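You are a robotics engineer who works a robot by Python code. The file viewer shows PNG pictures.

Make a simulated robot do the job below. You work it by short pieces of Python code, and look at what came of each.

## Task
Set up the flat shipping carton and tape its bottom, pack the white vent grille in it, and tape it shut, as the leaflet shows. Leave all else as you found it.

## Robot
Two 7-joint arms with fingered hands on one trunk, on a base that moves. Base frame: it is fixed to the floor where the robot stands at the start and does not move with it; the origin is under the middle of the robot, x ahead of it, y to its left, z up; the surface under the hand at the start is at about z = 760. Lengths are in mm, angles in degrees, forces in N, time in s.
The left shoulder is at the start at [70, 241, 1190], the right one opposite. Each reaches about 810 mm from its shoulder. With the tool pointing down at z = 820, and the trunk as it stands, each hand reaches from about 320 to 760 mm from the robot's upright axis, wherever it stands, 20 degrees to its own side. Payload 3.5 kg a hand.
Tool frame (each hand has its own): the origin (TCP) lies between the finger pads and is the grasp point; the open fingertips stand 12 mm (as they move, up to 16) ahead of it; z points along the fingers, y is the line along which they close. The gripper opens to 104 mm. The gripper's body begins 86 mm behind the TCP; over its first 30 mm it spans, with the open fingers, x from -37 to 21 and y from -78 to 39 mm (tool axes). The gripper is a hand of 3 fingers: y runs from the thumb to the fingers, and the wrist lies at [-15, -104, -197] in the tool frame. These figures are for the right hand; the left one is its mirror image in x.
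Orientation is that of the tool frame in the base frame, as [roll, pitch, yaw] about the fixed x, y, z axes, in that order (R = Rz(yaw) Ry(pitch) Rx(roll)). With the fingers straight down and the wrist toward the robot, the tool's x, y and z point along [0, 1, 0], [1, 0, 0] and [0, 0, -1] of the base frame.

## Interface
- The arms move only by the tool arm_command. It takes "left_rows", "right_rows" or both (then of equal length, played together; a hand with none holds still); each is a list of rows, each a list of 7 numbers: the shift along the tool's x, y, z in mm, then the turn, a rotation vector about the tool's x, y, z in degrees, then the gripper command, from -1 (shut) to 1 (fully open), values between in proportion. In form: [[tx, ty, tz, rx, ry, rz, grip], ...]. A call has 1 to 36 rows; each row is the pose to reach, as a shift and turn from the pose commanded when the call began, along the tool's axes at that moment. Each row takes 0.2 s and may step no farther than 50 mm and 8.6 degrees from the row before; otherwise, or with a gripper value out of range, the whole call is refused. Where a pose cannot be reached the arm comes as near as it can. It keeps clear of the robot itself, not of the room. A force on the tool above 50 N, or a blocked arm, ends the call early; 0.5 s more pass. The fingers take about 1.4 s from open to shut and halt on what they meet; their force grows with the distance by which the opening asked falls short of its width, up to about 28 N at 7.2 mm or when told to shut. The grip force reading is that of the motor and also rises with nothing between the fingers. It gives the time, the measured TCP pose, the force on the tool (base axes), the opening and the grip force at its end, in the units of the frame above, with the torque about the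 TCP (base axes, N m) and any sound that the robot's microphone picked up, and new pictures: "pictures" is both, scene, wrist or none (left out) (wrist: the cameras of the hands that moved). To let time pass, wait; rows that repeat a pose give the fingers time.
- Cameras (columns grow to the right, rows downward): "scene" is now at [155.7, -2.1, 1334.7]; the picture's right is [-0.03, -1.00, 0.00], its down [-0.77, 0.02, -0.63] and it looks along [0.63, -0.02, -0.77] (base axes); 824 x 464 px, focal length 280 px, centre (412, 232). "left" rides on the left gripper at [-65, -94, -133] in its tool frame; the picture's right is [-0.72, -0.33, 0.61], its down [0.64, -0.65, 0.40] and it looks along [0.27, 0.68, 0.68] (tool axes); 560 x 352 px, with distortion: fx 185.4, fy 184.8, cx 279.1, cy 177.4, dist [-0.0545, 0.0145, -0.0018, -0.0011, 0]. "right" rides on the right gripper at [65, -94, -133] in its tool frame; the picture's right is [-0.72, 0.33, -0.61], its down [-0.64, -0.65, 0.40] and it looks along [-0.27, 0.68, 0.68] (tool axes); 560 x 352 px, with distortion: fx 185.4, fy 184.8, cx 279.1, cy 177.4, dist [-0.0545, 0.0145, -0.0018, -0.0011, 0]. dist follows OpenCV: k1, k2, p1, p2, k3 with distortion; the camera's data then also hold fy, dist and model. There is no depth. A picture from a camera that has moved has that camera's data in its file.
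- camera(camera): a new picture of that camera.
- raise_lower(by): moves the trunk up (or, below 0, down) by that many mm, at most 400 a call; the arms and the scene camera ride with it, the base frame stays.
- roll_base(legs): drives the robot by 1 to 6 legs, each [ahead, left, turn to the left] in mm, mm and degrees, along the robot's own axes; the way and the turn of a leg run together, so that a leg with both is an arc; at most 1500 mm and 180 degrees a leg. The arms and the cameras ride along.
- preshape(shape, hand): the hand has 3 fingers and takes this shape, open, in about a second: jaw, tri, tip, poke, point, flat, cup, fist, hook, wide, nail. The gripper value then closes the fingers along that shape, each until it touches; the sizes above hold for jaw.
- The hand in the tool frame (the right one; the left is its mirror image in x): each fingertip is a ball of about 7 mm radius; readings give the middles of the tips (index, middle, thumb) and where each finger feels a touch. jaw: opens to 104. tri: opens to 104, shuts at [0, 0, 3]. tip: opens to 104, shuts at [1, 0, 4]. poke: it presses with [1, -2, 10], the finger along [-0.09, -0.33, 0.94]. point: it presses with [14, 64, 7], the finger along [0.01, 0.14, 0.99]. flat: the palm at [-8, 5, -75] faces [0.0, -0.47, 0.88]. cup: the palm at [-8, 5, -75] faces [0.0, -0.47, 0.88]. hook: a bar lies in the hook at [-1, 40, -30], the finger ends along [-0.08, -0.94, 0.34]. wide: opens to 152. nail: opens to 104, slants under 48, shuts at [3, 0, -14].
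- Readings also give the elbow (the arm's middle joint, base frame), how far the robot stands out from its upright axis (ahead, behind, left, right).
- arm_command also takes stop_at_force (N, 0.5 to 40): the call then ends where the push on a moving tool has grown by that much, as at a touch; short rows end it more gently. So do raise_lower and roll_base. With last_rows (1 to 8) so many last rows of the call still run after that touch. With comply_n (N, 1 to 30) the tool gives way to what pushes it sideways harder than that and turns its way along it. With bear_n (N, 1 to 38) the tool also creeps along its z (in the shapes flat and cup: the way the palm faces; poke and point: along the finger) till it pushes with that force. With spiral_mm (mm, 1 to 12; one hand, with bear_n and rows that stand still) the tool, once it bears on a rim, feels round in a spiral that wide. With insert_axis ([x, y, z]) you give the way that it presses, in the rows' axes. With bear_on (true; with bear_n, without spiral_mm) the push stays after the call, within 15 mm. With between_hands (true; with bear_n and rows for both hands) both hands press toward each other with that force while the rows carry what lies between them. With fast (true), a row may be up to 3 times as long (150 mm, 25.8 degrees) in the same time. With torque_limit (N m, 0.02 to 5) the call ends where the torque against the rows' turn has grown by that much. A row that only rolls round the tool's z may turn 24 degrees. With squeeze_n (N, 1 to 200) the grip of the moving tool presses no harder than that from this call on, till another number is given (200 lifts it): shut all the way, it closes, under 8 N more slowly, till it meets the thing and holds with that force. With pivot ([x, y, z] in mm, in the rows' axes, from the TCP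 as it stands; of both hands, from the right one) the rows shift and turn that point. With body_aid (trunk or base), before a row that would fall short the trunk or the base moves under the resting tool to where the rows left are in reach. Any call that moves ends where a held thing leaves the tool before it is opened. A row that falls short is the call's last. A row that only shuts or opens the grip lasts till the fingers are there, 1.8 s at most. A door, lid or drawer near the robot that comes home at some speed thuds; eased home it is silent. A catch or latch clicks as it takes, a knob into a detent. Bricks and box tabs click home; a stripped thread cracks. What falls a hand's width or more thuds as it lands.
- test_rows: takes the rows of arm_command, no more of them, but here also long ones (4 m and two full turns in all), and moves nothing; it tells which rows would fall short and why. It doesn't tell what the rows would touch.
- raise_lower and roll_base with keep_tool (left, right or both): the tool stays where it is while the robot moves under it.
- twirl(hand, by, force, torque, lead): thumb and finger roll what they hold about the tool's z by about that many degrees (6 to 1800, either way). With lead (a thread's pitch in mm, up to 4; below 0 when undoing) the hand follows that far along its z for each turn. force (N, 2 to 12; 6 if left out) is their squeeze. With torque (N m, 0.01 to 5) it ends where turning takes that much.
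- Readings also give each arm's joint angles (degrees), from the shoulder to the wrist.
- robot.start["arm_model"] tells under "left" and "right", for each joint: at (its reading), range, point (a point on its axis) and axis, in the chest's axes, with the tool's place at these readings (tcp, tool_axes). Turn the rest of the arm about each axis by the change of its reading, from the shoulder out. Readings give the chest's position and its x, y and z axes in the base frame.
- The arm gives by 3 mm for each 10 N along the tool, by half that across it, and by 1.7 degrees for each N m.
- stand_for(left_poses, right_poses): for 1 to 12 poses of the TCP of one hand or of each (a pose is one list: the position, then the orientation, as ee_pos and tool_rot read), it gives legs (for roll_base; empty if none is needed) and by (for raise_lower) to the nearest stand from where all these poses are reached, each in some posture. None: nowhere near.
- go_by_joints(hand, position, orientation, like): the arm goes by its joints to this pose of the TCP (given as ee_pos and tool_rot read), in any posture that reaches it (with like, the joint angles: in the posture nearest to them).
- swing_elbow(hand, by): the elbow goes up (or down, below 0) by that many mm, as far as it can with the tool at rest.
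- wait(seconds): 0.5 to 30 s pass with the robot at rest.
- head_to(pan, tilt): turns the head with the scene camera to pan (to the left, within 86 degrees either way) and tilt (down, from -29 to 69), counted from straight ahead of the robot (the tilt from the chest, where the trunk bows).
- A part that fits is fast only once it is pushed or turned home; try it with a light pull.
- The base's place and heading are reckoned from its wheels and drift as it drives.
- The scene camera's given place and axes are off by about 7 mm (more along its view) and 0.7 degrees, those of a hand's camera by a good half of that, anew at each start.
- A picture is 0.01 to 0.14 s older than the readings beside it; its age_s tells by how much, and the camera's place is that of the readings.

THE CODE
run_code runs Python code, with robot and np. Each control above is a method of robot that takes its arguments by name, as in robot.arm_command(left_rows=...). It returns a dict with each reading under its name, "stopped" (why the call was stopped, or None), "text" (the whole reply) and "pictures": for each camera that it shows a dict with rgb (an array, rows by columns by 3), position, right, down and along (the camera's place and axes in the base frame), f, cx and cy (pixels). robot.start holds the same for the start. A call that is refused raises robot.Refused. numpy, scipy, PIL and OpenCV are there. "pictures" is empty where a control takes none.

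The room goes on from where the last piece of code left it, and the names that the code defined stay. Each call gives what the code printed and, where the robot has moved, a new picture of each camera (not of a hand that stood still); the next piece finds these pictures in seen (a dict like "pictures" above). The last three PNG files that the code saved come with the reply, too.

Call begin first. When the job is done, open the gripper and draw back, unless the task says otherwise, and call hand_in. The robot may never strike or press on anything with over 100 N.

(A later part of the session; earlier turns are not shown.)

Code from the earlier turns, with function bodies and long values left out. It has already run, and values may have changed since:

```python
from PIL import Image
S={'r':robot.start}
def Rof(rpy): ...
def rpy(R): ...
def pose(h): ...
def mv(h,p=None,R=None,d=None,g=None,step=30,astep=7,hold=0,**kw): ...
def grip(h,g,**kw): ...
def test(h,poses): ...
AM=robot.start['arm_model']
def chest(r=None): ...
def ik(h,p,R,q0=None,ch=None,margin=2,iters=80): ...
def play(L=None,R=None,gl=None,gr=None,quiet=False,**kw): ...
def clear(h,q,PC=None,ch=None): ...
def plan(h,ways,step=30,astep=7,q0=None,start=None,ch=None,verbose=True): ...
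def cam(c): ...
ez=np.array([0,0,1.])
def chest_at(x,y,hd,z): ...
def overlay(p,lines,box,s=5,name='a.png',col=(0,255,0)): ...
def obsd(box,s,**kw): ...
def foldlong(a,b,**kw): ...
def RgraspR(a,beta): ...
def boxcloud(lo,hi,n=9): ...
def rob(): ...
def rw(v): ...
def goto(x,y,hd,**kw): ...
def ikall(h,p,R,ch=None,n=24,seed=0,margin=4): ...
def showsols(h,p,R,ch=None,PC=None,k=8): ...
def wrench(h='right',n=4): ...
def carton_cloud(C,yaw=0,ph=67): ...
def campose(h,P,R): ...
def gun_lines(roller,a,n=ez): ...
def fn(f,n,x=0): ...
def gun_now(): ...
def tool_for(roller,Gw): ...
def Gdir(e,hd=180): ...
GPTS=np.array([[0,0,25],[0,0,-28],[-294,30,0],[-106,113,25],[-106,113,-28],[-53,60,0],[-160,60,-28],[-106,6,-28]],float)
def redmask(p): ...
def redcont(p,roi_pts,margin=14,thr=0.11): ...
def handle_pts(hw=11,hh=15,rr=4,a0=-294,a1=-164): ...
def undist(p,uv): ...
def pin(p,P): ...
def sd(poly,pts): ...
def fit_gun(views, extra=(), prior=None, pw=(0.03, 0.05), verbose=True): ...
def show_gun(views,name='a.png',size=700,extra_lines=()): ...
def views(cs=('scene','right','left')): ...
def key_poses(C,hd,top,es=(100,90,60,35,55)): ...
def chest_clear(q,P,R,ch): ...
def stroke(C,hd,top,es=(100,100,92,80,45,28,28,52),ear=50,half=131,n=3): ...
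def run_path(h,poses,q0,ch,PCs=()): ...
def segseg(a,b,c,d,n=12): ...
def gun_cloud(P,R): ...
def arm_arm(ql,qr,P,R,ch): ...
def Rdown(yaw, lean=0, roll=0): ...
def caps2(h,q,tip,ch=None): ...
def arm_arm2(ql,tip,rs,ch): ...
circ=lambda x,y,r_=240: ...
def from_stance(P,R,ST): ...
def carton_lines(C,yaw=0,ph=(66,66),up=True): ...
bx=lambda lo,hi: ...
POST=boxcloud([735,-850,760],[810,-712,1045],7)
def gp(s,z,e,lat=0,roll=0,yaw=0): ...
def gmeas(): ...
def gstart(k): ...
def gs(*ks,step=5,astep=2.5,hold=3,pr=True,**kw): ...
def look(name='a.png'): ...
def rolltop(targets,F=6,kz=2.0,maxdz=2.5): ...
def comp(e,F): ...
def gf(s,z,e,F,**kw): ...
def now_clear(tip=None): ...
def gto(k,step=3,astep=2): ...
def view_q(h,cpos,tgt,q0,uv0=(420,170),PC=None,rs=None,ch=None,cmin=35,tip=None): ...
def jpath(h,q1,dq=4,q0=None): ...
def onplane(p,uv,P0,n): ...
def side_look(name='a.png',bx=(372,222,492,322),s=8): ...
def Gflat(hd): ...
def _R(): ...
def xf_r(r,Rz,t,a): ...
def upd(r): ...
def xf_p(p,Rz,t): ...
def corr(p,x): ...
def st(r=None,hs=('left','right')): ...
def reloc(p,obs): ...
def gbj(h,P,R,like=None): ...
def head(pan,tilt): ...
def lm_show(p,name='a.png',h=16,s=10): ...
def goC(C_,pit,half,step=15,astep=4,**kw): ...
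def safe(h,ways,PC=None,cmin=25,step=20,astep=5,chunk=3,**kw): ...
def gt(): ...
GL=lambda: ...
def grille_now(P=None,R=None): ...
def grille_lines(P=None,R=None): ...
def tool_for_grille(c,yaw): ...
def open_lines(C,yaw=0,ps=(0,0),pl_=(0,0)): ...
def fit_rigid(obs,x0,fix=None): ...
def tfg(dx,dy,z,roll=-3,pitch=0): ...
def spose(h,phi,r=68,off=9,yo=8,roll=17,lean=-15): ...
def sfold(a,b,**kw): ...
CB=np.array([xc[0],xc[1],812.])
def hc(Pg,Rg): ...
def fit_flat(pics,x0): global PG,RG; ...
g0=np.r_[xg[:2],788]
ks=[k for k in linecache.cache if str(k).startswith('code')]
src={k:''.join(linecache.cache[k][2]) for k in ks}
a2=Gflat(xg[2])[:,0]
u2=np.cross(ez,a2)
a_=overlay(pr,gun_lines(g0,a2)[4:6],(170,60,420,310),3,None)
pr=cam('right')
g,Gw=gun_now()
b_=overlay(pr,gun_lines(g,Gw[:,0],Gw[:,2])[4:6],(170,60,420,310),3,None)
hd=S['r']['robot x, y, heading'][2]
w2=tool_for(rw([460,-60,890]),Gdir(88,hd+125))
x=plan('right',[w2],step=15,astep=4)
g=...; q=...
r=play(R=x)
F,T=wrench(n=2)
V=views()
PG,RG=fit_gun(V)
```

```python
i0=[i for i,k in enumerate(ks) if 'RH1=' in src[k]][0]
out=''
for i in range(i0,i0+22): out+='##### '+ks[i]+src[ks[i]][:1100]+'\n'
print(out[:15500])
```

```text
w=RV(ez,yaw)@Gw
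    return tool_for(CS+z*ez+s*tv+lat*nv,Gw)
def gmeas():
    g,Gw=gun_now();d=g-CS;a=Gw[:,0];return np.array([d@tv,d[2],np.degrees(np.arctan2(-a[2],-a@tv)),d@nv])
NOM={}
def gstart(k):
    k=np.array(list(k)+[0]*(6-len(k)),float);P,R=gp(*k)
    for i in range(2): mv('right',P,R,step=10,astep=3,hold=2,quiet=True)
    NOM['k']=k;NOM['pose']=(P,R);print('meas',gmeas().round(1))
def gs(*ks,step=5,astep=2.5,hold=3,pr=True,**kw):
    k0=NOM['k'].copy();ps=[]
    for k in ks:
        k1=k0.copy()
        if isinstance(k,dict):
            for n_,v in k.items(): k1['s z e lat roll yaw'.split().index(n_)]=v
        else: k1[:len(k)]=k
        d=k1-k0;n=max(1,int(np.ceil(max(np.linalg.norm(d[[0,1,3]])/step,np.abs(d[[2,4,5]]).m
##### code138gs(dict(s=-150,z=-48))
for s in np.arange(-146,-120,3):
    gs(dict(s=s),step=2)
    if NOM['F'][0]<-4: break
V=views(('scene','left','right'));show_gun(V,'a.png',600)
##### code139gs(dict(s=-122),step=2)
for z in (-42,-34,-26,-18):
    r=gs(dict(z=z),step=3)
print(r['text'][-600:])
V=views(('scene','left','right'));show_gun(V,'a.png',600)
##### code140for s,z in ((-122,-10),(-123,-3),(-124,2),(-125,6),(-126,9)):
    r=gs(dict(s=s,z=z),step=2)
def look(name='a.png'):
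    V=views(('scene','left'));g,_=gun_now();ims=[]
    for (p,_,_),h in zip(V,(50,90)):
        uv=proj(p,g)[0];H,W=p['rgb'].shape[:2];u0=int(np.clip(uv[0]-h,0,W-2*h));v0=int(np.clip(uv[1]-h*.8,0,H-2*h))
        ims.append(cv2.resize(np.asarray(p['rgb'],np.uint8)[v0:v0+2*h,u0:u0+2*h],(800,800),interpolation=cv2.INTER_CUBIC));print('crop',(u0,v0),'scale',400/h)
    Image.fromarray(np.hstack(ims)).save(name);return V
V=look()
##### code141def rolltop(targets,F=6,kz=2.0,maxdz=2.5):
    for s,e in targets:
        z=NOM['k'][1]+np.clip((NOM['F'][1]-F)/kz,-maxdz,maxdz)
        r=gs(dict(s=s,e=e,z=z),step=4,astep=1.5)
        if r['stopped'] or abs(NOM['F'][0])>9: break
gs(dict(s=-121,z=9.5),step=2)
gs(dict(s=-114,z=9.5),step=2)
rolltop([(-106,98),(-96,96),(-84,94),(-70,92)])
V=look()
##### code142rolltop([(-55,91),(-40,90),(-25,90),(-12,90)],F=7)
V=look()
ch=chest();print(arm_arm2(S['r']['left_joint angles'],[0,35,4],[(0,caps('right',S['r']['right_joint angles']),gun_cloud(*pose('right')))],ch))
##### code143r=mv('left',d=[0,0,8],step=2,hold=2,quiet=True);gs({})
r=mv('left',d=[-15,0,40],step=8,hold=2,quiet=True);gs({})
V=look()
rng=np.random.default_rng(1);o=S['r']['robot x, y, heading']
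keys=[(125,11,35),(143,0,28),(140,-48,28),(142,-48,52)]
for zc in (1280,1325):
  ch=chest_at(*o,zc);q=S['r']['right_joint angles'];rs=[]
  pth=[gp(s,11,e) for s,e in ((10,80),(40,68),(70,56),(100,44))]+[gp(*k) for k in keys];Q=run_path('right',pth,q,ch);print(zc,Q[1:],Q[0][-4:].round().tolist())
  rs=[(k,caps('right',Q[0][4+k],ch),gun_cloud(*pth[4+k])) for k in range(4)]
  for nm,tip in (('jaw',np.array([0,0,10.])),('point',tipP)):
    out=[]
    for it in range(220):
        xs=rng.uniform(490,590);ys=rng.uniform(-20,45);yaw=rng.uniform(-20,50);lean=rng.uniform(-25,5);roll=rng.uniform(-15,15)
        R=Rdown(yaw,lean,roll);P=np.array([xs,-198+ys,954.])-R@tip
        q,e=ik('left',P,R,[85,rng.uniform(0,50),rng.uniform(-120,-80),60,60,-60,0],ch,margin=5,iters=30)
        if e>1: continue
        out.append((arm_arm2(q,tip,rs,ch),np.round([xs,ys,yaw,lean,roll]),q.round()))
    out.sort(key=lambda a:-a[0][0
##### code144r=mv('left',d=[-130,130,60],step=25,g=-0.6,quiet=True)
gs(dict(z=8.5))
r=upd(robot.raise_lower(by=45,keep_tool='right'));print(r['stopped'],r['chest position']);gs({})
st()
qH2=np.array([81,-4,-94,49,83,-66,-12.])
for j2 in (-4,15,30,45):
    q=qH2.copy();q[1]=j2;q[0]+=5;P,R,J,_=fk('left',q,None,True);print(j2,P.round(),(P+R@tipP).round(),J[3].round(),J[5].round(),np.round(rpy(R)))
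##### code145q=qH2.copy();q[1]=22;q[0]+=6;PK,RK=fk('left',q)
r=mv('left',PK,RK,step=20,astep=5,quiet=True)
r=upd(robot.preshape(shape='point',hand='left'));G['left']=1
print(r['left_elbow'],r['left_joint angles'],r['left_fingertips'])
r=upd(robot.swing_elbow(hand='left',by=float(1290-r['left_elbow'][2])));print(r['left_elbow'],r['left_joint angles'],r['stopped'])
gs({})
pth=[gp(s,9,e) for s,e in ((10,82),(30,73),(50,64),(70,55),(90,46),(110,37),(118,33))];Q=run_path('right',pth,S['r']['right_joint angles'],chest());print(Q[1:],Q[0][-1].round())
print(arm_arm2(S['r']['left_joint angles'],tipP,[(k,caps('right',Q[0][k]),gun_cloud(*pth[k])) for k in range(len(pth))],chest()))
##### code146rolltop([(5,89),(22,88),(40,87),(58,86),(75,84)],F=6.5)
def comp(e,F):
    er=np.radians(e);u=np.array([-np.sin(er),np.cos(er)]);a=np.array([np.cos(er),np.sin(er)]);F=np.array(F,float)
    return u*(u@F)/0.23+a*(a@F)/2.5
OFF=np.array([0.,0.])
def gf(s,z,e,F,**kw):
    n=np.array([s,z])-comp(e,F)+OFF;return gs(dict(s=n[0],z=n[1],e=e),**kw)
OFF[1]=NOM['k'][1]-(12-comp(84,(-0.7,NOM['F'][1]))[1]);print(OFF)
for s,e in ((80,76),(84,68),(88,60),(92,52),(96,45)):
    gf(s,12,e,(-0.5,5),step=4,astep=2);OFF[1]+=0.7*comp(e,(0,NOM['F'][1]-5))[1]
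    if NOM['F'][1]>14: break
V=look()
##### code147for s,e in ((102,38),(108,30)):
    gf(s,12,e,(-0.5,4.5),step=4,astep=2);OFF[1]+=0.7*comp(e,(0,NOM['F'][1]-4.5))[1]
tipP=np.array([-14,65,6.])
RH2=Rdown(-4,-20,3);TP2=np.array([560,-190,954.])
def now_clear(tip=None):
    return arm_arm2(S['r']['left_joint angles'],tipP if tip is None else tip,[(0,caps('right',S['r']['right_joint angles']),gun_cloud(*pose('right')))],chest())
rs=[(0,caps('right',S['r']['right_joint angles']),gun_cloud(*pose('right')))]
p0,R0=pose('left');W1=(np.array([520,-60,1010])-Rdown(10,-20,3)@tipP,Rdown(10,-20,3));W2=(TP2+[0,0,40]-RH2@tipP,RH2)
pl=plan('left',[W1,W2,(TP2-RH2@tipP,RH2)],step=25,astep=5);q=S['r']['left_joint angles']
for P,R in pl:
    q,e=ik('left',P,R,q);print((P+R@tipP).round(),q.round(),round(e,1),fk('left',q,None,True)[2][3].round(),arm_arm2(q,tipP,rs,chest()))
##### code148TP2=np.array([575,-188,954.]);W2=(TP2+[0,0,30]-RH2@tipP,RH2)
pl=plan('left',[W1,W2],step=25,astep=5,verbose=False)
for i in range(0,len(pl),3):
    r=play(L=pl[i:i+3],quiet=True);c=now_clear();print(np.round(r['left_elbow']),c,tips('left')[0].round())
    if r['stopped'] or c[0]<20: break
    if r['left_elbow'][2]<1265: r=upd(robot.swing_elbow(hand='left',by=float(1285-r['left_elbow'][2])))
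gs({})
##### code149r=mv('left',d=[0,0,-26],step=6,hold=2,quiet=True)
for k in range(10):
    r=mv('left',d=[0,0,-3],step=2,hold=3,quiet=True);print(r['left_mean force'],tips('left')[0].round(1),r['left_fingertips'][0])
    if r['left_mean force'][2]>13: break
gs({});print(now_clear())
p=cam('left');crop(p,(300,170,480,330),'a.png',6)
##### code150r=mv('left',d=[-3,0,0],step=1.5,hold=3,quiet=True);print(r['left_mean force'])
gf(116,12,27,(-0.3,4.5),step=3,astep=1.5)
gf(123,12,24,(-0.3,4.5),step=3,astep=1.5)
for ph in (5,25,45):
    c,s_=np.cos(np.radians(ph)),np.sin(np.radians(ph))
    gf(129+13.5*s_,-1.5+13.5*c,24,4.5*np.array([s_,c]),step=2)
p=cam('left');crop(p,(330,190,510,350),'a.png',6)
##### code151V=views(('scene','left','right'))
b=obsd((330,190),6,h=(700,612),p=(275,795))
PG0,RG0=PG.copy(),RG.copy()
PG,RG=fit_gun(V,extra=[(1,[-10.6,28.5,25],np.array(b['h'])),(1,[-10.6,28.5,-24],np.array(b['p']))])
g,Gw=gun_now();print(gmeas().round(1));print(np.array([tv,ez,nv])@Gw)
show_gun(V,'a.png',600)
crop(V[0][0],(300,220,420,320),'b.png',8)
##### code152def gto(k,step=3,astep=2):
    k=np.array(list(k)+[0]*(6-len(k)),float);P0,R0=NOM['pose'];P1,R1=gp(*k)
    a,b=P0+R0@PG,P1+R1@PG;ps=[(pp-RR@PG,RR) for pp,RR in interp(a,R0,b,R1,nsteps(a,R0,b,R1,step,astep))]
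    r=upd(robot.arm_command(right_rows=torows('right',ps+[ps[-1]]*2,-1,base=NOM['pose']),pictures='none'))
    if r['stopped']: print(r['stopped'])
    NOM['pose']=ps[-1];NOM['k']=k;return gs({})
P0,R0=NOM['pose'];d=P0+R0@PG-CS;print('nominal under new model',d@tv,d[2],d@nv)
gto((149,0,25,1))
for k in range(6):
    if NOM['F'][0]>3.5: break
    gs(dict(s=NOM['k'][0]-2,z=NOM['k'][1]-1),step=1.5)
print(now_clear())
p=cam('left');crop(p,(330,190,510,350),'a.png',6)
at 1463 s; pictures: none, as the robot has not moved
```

```python
out=''
for i in range(i0+22,i0+50): out+='##### '+ks[i]+src[ks[i]][:900]+'\n'
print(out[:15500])
```

```text
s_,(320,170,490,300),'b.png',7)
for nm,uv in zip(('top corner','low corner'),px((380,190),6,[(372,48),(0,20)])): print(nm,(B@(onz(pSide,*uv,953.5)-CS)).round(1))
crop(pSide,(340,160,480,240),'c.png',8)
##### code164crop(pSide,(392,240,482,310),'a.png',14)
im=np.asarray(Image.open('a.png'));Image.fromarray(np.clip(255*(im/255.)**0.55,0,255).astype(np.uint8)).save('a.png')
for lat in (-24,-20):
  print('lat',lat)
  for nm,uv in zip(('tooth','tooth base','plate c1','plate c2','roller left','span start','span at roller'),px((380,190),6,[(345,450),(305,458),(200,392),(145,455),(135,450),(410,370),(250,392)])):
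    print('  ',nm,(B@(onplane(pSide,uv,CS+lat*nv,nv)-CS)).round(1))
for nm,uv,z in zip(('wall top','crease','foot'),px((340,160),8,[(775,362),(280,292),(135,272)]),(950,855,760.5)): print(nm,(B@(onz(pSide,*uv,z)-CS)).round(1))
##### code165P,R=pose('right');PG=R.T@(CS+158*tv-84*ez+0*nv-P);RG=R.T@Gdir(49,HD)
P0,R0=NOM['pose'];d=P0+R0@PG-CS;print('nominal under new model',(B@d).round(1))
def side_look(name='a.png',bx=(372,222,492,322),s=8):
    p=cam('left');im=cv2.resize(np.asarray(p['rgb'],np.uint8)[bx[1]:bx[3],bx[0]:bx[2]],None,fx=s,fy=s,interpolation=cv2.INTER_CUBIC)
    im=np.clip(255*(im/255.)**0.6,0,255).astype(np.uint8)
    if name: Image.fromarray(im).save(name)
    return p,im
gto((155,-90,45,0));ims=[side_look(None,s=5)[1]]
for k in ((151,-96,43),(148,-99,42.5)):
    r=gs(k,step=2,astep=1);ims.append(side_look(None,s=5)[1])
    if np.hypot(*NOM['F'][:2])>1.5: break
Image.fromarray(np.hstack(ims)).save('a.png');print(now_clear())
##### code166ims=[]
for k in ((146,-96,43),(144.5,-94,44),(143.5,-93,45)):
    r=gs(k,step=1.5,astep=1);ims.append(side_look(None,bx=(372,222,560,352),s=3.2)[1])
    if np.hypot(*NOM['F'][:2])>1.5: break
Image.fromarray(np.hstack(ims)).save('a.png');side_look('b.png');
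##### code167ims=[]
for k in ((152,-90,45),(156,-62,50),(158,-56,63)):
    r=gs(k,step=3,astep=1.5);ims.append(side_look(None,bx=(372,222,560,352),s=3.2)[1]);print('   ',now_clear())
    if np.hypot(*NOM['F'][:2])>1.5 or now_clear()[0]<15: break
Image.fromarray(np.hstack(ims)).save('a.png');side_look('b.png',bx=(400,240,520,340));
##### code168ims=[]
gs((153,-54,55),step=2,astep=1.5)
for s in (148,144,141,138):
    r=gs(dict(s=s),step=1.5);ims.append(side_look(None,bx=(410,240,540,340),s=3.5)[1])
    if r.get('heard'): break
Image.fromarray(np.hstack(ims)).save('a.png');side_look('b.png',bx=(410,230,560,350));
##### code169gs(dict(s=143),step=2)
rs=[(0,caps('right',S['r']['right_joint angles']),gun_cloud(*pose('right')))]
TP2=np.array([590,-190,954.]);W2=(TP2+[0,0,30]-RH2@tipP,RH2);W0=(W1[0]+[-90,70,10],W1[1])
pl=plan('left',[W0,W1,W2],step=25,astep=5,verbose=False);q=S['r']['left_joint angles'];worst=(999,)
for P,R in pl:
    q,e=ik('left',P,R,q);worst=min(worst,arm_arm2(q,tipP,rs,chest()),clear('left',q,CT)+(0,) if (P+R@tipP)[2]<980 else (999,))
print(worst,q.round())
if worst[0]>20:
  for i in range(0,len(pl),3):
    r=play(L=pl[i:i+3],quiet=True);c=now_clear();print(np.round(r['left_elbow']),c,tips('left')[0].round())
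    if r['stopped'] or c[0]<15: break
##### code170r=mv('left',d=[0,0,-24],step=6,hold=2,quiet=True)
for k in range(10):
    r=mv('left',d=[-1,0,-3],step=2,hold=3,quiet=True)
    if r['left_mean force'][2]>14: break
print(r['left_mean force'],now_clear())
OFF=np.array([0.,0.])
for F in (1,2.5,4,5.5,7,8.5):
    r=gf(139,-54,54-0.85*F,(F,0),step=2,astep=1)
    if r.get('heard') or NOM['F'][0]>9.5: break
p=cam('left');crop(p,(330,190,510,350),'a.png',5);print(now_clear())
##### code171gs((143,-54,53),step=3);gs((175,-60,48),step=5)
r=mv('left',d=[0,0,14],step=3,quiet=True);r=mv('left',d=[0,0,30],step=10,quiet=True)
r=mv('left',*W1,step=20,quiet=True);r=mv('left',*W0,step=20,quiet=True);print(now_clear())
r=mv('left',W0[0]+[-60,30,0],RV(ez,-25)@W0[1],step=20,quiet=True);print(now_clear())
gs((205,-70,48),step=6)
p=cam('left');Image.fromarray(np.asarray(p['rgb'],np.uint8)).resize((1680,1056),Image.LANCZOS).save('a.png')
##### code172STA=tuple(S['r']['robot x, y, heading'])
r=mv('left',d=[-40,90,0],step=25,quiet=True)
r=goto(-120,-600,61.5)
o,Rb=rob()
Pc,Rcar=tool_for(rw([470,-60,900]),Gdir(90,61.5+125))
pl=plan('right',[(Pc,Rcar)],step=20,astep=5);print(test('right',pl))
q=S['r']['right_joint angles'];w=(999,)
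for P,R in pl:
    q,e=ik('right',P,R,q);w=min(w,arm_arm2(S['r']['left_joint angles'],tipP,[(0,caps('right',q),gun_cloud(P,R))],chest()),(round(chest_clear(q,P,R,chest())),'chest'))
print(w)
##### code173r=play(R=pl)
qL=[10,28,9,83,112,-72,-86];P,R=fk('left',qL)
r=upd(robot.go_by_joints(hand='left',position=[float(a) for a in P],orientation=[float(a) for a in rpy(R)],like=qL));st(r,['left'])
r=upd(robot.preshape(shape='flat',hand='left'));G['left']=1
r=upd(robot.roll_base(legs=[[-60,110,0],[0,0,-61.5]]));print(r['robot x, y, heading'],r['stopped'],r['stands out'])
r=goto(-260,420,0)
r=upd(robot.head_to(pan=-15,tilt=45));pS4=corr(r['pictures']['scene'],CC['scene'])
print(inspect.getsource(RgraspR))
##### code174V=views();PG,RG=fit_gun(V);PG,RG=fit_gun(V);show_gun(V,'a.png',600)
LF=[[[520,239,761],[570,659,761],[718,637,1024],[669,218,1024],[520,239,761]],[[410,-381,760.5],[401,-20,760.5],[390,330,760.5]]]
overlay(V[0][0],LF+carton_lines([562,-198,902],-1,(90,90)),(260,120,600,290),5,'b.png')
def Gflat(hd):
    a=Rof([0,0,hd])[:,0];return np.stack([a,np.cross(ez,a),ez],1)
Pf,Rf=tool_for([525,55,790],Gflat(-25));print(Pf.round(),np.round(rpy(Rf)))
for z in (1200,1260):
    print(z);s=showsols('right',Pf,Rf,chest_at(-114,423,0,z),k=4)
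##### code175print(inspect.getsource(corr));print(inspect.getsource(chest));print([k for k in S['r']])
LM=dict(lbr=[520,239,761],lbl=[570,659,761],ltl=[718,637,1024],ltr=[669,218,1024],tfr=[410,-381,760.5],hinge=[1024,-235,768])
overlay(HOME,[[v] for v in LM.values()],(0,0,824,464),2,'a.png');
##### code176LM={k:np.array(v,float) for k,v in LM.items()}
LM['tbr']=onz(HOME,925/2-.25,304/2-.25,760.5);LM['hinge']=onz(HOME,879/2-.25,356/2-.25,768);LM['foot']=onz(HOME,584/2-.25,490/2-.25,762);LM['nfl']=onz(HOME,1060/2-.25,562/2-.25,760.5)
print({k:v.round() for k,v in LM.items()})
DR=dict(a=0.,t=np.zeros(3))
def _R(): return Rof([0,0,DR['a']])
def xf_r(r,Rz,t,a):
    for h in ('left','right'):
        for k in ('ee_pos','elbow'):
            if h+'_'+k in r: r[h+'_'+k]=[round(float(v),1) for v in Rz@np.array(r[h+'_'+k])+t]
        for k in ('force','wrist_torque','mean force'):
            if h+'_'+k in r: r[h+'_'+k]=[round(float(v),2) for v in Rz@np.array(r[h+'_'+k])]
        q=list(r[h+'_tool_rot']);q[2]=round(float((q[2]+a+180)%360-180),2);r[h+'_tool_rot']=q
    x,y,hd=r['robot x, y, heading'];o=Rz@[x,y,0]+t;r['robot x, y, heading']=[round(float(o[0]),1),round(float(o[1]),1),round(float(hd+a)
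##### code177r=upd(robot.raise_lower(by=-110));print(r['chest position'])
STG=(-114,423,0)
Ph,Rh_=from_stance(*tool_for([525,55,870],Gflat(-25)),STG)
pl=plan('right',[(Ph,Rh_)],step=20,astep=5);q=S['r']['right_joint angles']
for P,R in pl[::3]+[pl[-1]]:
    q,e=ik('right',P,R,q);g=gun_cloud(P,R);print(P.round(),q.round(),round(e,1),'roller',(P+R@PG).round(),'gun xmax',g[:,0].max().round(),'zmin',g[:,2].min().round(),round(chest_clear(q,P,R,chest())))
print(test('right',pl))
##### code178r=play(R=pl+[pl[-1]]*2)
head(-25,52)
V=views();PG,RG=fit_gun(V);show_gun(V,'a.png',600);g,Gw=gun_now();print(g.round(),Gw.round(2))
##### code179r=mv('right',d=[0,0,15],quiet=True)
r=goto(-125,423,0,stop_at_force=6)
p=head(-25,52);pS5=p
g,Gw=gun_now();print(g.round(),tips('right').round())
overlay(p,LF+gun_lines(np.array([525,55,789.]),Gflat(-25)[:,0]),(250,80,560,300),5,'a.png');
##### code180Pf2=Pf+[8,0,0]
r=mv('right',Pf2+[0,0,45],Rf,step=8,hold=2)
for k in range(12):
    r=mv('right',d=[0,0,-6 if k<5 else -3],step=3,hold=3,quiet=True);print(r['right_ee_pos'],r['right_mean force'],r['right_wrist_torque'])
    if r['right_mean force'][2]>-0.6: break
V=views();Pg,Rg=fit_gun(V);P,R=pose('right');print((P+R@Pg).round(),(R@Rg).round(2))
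at 1463 s; pictures: none, as the robot has not moved
```

```python
out=''
for i in list(range(i0-1,i0+7))+list(range(i0+22,i0+33)): out+='##### '+ks[i]+src[ks[i]][:(1000 if i<i0+7 else 520)]+'\n'
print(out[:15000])
```

```text
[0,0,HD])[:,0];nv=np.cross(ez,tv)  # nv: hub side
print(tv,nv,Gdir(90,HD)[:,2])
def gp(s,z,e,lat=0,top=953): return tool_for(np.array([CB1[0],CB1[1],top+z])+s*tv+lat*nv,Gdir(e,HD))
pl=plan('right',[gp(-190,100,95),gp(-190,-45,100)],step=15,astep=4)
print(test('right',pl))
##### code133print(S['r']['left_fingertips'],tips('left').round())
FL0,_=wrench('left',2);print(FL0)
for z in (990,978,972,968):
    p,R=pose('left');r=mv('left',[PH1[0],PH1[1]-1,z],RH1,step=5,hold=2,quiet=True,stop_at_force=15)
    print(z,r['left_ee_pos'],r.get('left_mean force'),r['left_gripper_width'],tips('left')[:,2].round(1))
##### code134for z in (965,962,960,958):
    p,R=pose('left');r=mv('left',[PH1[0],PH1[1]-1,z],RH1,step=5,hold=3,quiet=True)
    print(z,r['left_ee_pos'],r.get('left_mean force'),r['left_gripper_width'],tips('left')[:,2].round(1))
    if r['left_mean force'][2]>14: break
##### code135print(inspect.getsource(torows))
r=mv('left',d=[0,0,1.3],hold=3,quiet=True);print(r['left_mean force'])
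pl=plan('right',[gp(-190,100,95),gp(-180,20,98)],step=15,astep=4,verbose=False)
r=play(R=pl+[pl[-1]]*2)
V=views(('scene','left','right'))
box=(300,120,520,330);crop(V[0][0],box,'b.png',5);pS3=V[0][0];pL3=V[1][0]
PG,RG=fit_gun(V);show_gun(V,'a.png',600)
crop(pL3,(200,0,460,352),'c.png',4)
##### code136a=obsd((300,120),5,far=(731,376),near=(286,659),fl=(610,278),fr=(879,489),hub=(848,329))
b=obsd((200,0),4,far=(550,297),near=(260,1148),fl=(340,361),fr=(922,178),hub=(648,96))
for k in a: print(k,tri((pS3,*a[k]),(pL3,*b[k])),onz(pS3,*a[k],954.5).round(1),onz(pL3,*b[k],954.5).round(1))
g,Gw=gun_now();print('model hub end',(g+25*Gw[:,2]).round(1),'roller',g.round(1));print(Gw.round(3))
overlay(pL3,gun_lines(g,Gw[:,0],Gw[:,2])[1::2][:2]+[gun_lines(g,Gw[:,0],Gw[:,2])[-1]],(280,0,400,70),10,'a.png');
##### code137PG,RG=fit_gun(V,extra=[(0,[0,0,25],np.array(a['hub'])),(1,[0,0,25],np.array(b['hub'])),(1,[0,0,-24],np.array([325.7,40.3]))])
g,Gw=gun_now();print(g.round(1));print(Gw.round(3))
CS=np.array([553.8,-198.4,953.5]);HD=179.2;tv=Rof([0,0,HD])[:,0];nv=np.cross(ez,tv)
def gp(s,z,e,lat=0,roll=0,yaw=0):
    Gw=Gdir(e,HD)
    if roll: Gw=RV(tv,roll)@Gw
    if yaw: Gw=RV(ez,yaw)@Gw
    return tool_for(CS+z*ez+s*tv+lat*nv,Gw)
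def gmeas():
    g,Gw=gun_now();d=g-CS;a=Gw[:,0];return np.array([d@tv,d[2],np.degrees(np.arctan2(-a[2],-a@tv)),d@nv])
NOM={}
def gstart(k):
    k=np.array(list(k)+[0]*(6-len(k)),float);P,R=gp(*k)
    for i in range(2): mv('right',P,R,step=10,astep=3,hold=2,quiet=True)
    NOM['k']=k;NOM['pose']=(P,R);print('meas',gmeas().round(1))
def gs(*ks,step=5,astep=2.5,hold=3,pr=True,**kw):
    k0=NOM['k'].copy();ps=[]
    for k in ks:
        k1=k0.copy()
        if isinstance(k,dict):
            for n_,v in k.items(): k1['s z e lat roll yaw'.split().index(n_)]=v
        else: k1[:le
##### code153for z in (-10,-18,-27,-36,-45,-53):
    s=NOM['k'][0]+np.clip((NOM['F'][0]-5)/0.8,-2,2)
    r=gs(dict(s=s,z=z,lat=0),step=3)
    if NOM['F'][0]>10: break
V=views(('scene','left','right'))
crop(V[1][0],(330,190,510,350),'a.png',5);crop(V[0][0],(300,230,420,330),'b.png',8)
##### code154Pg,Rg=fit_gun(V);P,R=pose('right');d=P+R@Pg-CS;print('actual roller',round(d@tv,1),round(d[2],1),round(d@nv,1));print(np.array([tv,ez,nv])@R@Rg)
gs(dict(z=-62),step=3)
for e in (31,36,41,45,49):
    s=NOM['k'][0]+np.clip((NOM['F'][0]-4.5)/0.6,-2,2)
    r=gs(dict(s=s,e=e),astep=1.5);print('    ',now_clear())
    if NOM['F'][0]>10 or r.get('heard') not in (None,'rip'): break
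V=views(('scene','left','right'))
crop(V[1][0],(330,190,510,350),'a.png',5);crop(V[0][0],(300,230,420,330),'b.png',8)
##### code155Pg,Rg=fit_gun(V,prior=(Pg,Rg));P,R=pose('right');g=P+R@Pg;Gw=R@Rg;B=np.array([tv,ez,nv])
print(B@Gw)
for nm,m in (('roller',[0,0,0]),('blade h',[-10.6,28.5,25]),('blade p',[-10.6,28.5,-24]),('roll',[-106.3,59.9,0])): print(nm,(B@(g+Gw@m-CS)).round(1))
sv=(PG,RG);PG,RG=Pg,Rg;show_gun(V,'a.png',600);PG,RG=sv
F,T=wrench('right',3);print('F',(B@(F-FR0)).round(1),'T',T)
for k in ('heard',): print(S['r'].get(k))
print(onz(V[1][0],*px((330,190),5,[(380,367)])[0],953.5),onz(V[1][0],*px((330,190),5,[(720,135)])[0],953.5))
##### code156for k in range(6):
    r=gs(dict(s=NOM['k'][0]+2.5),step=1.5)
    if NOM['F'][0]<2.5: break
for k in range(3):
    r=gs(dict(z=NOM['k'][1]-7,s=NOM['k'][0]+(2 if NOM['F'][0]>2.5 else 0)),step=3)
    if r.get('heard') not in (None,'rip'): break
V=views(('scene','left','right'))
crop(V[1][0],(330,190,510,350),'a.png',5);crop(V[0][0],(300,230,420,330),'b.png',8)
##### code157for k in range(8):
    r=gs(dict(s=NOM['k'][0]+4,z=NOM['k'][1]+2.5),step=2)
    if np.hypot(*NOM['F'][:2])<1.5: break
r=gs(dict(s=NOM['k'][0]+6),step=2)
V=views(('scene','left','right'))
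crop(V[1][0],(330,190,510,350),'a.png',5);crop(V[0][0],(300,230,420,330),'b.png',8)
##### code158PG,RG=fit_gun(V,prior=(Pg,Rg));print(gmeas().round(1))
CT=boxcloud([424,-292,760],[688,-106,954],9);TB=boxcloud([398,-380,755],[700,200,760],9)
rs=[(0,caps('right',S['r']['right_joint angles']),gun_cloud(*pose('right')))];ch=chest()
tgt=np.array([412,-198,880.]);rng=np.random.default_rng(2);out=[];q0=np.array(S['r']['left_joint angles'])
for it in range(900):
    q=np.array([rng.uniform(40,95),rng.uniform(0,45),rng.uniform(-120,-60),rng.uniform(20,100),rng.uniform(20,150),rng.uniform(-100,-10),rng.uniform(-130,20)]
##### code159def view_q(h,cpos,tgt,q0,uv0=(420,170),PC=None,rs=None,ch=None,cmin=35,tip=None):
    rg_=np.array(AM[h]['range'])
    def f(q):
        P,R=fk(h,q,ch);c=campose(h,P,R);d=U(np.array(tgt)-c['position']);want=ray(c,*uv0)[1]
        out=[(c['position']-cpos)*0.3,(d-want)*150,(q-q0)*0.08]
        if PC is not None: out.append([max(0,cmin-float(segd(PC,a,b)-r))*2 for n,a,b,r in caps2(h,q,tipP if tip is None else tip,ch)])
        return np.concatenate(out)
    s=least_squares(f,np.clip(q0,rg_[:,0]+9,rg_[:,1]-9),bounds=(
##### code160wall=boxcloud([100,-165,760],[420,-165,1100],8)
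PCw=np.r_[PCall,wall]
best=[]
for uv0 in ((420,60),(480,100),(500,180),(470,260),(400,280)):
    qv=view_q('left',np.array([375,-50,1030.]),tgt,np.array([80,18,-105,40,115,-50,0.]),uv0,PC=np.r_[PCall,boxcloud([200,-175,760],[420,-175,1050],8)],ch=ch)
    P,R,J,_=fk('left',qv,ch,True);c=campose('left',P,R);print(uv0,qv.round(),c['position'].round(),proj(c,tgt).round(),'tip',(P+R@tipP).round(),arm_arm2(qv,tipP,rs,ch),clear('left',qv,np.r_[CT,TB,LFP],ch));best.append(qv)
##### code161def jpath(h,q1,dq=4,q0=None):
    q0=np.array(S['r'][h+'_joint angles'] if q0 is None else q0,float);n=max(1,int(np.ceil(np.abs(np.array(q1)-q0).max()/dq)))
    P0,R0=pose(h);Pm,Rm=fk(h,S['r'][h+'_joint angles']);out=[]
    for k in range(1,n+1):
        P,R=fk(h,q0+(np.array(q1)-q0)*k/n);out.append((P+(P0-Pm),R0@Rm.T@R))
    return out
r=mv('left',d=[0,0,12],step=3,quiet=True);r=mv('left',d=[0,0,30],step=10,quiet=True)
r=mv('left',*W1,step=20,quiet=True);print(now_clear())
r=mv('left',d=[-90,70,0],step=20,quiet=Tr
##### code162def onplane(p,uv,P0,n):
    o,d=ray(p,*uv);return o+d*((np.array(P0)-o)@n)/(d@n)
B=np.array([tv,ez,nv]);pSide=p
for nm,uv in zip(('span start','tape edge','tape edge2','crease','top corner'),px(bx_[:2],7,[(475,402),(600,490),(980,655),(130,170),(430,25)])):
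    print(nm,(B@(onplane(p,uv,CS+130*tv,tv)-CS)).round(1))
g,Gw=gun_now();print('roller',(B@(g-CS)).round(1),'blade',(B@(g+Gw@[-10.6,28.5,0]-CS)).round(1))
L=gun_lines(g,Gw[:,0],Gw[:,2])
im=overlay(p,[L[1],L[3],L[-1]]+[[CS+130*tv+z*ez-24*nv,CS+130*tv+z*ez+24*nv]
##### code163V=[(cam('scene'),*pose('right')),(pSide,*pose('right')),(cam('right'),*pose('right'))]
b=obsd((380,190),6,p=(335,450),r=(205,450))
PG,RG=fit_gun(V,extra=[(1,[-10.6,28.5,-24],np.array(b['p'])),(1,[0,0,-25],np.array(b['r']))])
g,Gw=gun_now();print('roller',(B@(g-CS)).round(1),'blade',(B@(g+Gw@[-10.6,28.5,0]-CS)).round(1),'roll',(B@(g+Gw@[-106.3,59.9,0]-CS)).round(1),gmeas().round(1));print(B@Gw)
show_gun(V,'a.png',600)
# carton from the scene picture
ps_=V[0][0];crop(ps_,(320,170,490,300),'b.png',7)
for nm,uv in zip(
at 1463 s; pictures: none, as the robot has not moved
```

```python
hd=S['r']['robot x, y, heading'][2]
r=mv('right',*tool_for(rw([470,-60,985]),Gdir(90,hd+122)),step=15,astep=3)
r=goto(-130,-400,0);r=goto(*rob()[0][:2],61.5)
p=head(-35,42);cv_=lm_show(p);print(r['stands out'])
```

```text
R [220.7, 380.1, 1221.0] [-26.7, -70.8, -57.61] F [-0.71, 0.01, -4.0] T [0.36, 0.03, -0.02] w 1.0 gf 28.0 q [26, 21, -21, 114, 79, -34, 70] touch [[7.3, -8.8, -52.0], [-9.1, -6.1, -57.2], [20.2, -10.4, -73.2]]
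base [-138.8, -388.5, -0.91] None chest [-108.6, -390.9, 1284.3]
base [-136.6, -389.5, 64.99] None chest [-123.9, -366.9, 1284.8]
[551.0, 240.0, 600.0, 408.0]
at 1474 s; pictures: scene, right, left, a.png
```

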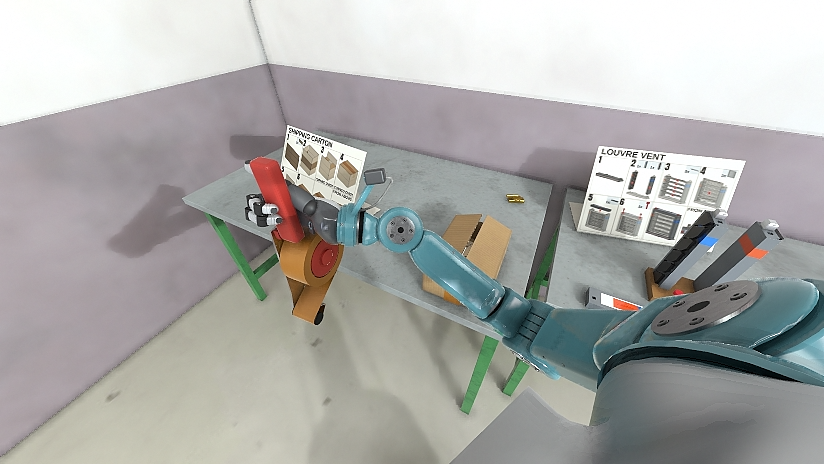

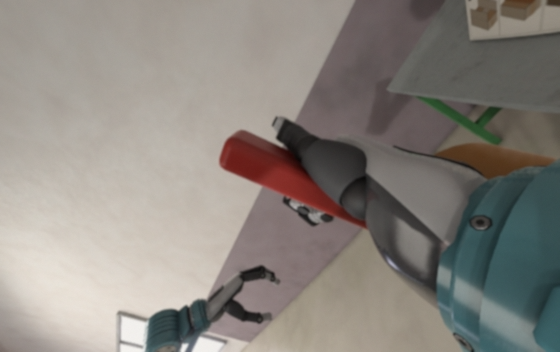

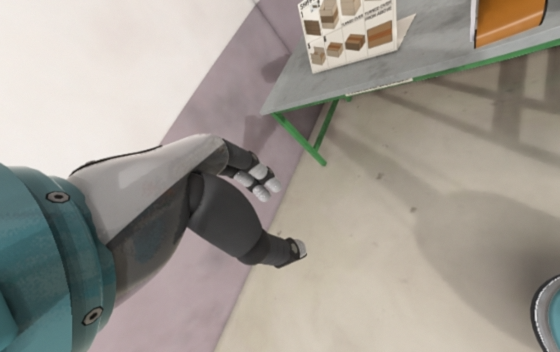

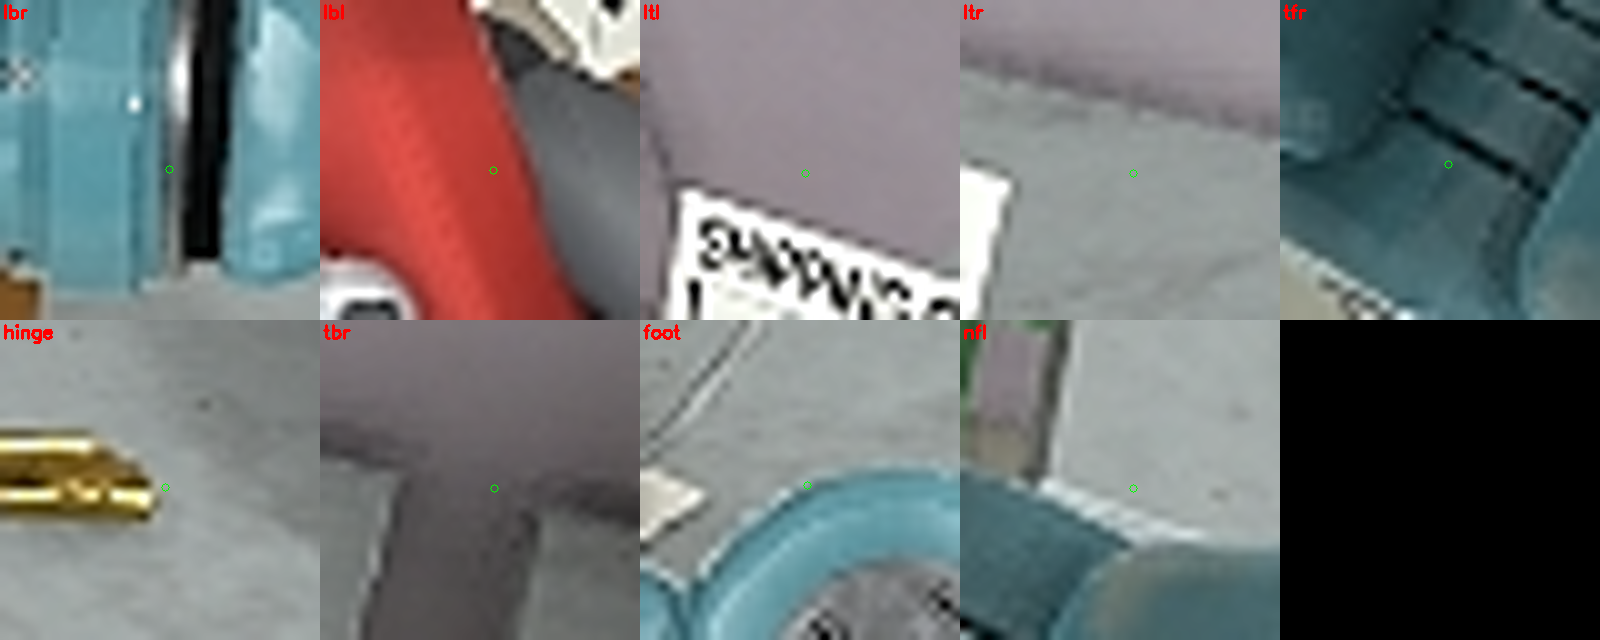

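```python
p=reloc(p,cv_(ltl=(682,186),ltr=(1012,182),hinge=(55,476),tbr=(402,472),foot=(708,497),nfl=(1046,482)))
print(S['r']['right_elbow'],np.array(AM['right']['range']).tolist())
CS=np.array([568.1,-197.6,865.]);HD=181.5;tv=Rof([0,0,HD])[:,0];nv=np.cross(ez,tv);B=np.array([tv,ez,nv])
KS=[(-165,60,96),(-160,-48,100),(-125,-48,100),(-125,0,100),(-120,13,98),(-70,12,92),(-12,12,90),(75,12,84),(96,12,45),(110,12,30),(135,8,24),(143,-20,24),(143,-58,24),(143,-54,40),(143,-54,56)]
poses=[gp(*k) for k in KS]
for ST in [(240,-611,61.5),(250,-611,61.5),(250,-620,66),(262,-615,62)]:
  for cz in (1200,1240,1280):
    ch=chest_at(*ST,cz);sols=ikall('right',*poses[1],ch,n=10);res=[]
    for q,el,m in sols[::2]:
        o_=run_path('right',poses,q,ch,(POST,))
        if o_: res.append((min(o_[1],20)+min(o_[2],60)/3+min(o_[3][0],60)/3,o_))
    best=max(res,key=lambda a:a[0])[1] if res else None
    print(ST,cz,len(sols),len(res),None if best is None else (round(best[1]),round(best[2]),best[3],best[0][[1,6,12,14]].round().astype(int).tolist()))
```

```text
drift [ 20.86 -10.29  -1.5 ] res [-0.1  0.6  0.7  0.5  1.2  0.4 -1.1  0.4  0.3  0.3 -0.9 -0.4]
base now [-125.9, -396.1, 63.49]
[258.6, -394.2, 1027.5] [[-66.0, 170.0], [-23.0, 147.0], [-147.0, 147.0], [2.0, 144.0], [-164.0, 164.0], [-115.0, 115.0], [-172.0, 172.0]]
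(240, -611, 61.5) 1200 9 1 (4, 32, [47], [[73, 46, -93, 57, 35, 56, 162], [63, 52, -72, 106, 50, 13, 125], [28, -2, -73, 98, -20, -44, 88], [30, 10, -60, 113, 2, -33, 99]])
(240, -611, 61.5) 1240 9 1 (4, 42, [55], [[66, 37, -87, 40, 30, 63, 166], [57, 48, -72, 99, 40, 18, 131], [24, -3, -71, 90, -24, -35, 89], [27, 10, -61, 106, 1, -24, 99]])
(240, -611, 61.5) 1280 0 0 None
(250, -611, 61.5) 1200 10 0 None
(250, -611, 61.5) 1240 9 1 (4, 37, [49], [[64, 39, -84, 45, 27, 60, 165], [54, 47, -68, 100, 36, 15, 132], [26, -3, -74, 88, -26, -37, 94], [28, 10, -63, 105, -4, -25, 104]])
(250, -611, 61.5) 1280 0 0 None
(250, -620, 66) 1200 9 1 (4, 40, [43], [[67, 53, -84, 64, 33, 52, 161], [53, 55, -61, 110, 50, 9, 122], [26, -2, -70, 98, -23, -45, 88], [27, 10, -57, 114, -1, -34, 99]])
(250, -620, 66) 1240 9 1 (4, 50, [48], [[60, 45, -78, 51, 26, 58, 164], [48, 51, -61, 103, 37, 14, 131], [24, -2, -69, 90, -27, -37, 92], [25, 11, -58, 107, -4, -26, 103]])
(250, -620, 66) 1280 3 2 (4, 56, [160], [[69, 32, -126, 29, 67, 77, 158], [83, 47, -118, 95, 81, 44, 104], [55, -3, -111, 80, 150, 50, -32], [54, 18, -97, 99, 134, 36, -4]])
(262, -615, 62) 1200 10 0 None
(262, -615, 62) 1240 9 1 (4, 35, [44], [[62, 40, -80, 50, 25, 57, 164], [51, 45, -64, 101, 33, 13, 134], [28, -5, -77, 86, -28, -38, 99], [29, 9, -65, 104, -9, -26, 110]])
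(262, -615, 62) 1280 3 2 (4, 42, [153], [[69, 26, -126, 26, 67, 76, 159], [83, 41, -117, 93, 82, 43, 104], [52, -7, -109, 77, 149, 47, -36], [51, 13, -94, 96, 136, 32, -9]])
at 1474 s; pictures: none, as the robot has not moved
```

```python
r=upd(robot.swing_elbow(hand='right',by=110));st(r,['right']);print(r['right_elbow'],r['stands out'])
r=goto(100,-618,65)
p=head(-30,45);cv_=lm_show(p)
```

```text
R [110.3, 20.1, 1220.6] [-26.5, -70.7, 5.69] F [-0.39, -0.14, -4.6] T [0.07, 0.32, 0.03] w 1.0 gf 27.7 q [48, 45, -56, 115, 77, -2, 91] touch [[7.0, -9.2, -52.1], [-9.0, -6.1, -57.5], [20.2, -10.0, -73.2]]
[362.4, -400.0, 1129.5] [551.0, 240.0, 600.0, 511.0]
base [93.6, -616.1, 64.69] None chest [105.4, -590.3, 1283.3]
at 1479 s; pictures: scene, right, left, a.png
```

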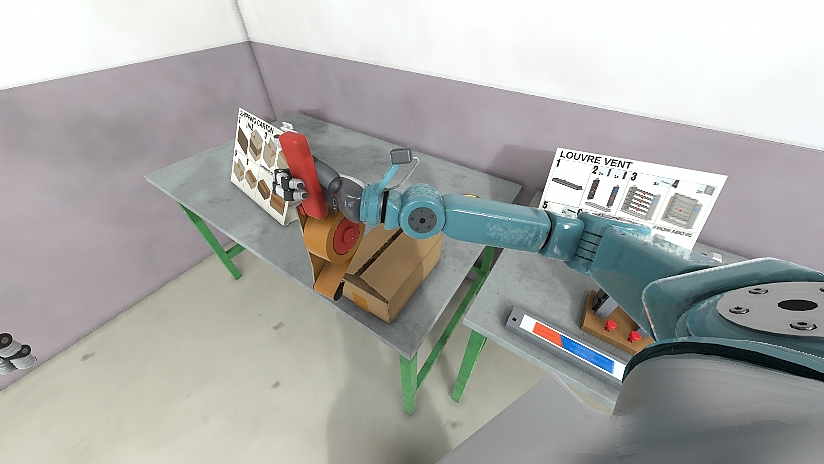

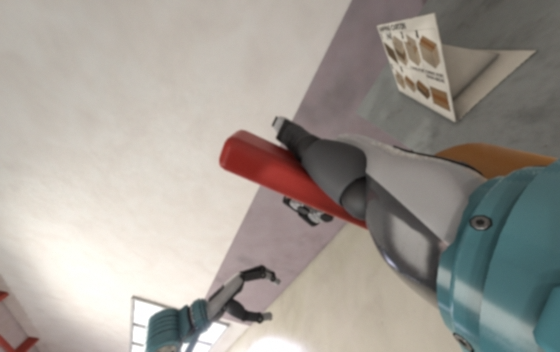

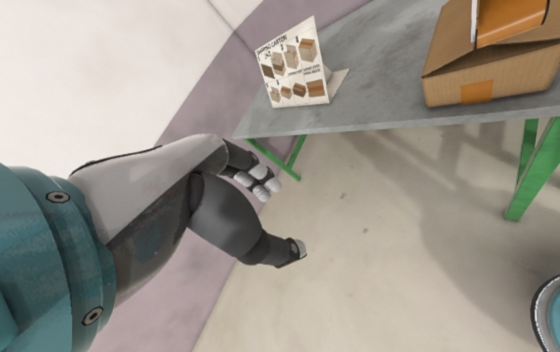

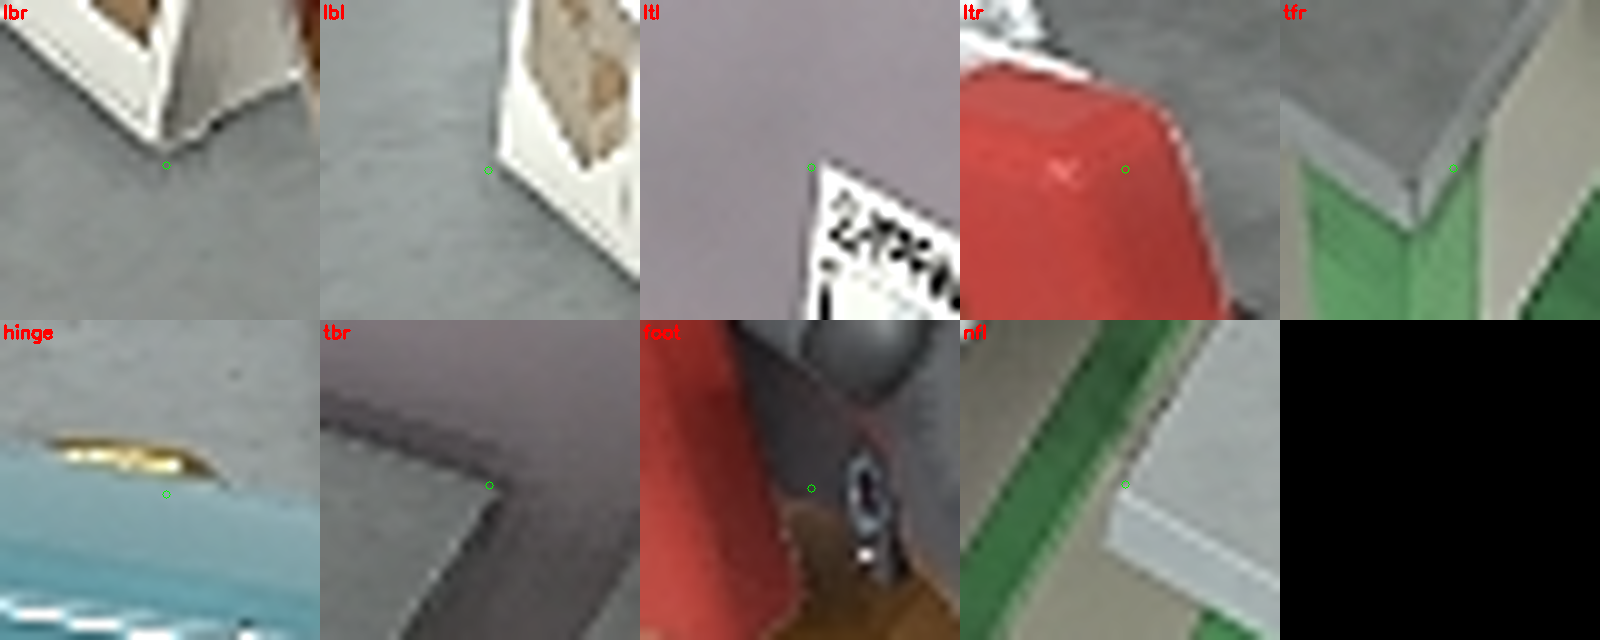

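```python
p=reloc(p,cv_(lbr=(162,152),lbl=(497,160),ltl=(818,163),tfr=(1413,180),tbr=(497,488),nfl=(1115,488)))
r=goto(250,-618,65,stop_at_force=10);print(clear('right',r['right_joint angles'],POST),r['right_elbow'])
p=head(-18,50);cv_=lm_show(p,'b.png')
overlay(p,open_lines(CB,1.5,(90,90),(68,68)),(320,190,500,350),6,'a.png');
```

```text
drift [ 1.11 -9.6   0.6 ] res [ 0.   0.7  0.   0.1  0.4 -0.1  1.  -0.7 -0.4  0.6 -1.2  0.6]
base now [101.1, -624.7, 65.29]
base [250.7, -618.6, 64.99] None chest [258.4, -594.0, 1284.0]
(74, 'upper') [736.9, -604.5, 1127.0]
at 1484 s; pictures: scene, right, left, b.png, a.png
```

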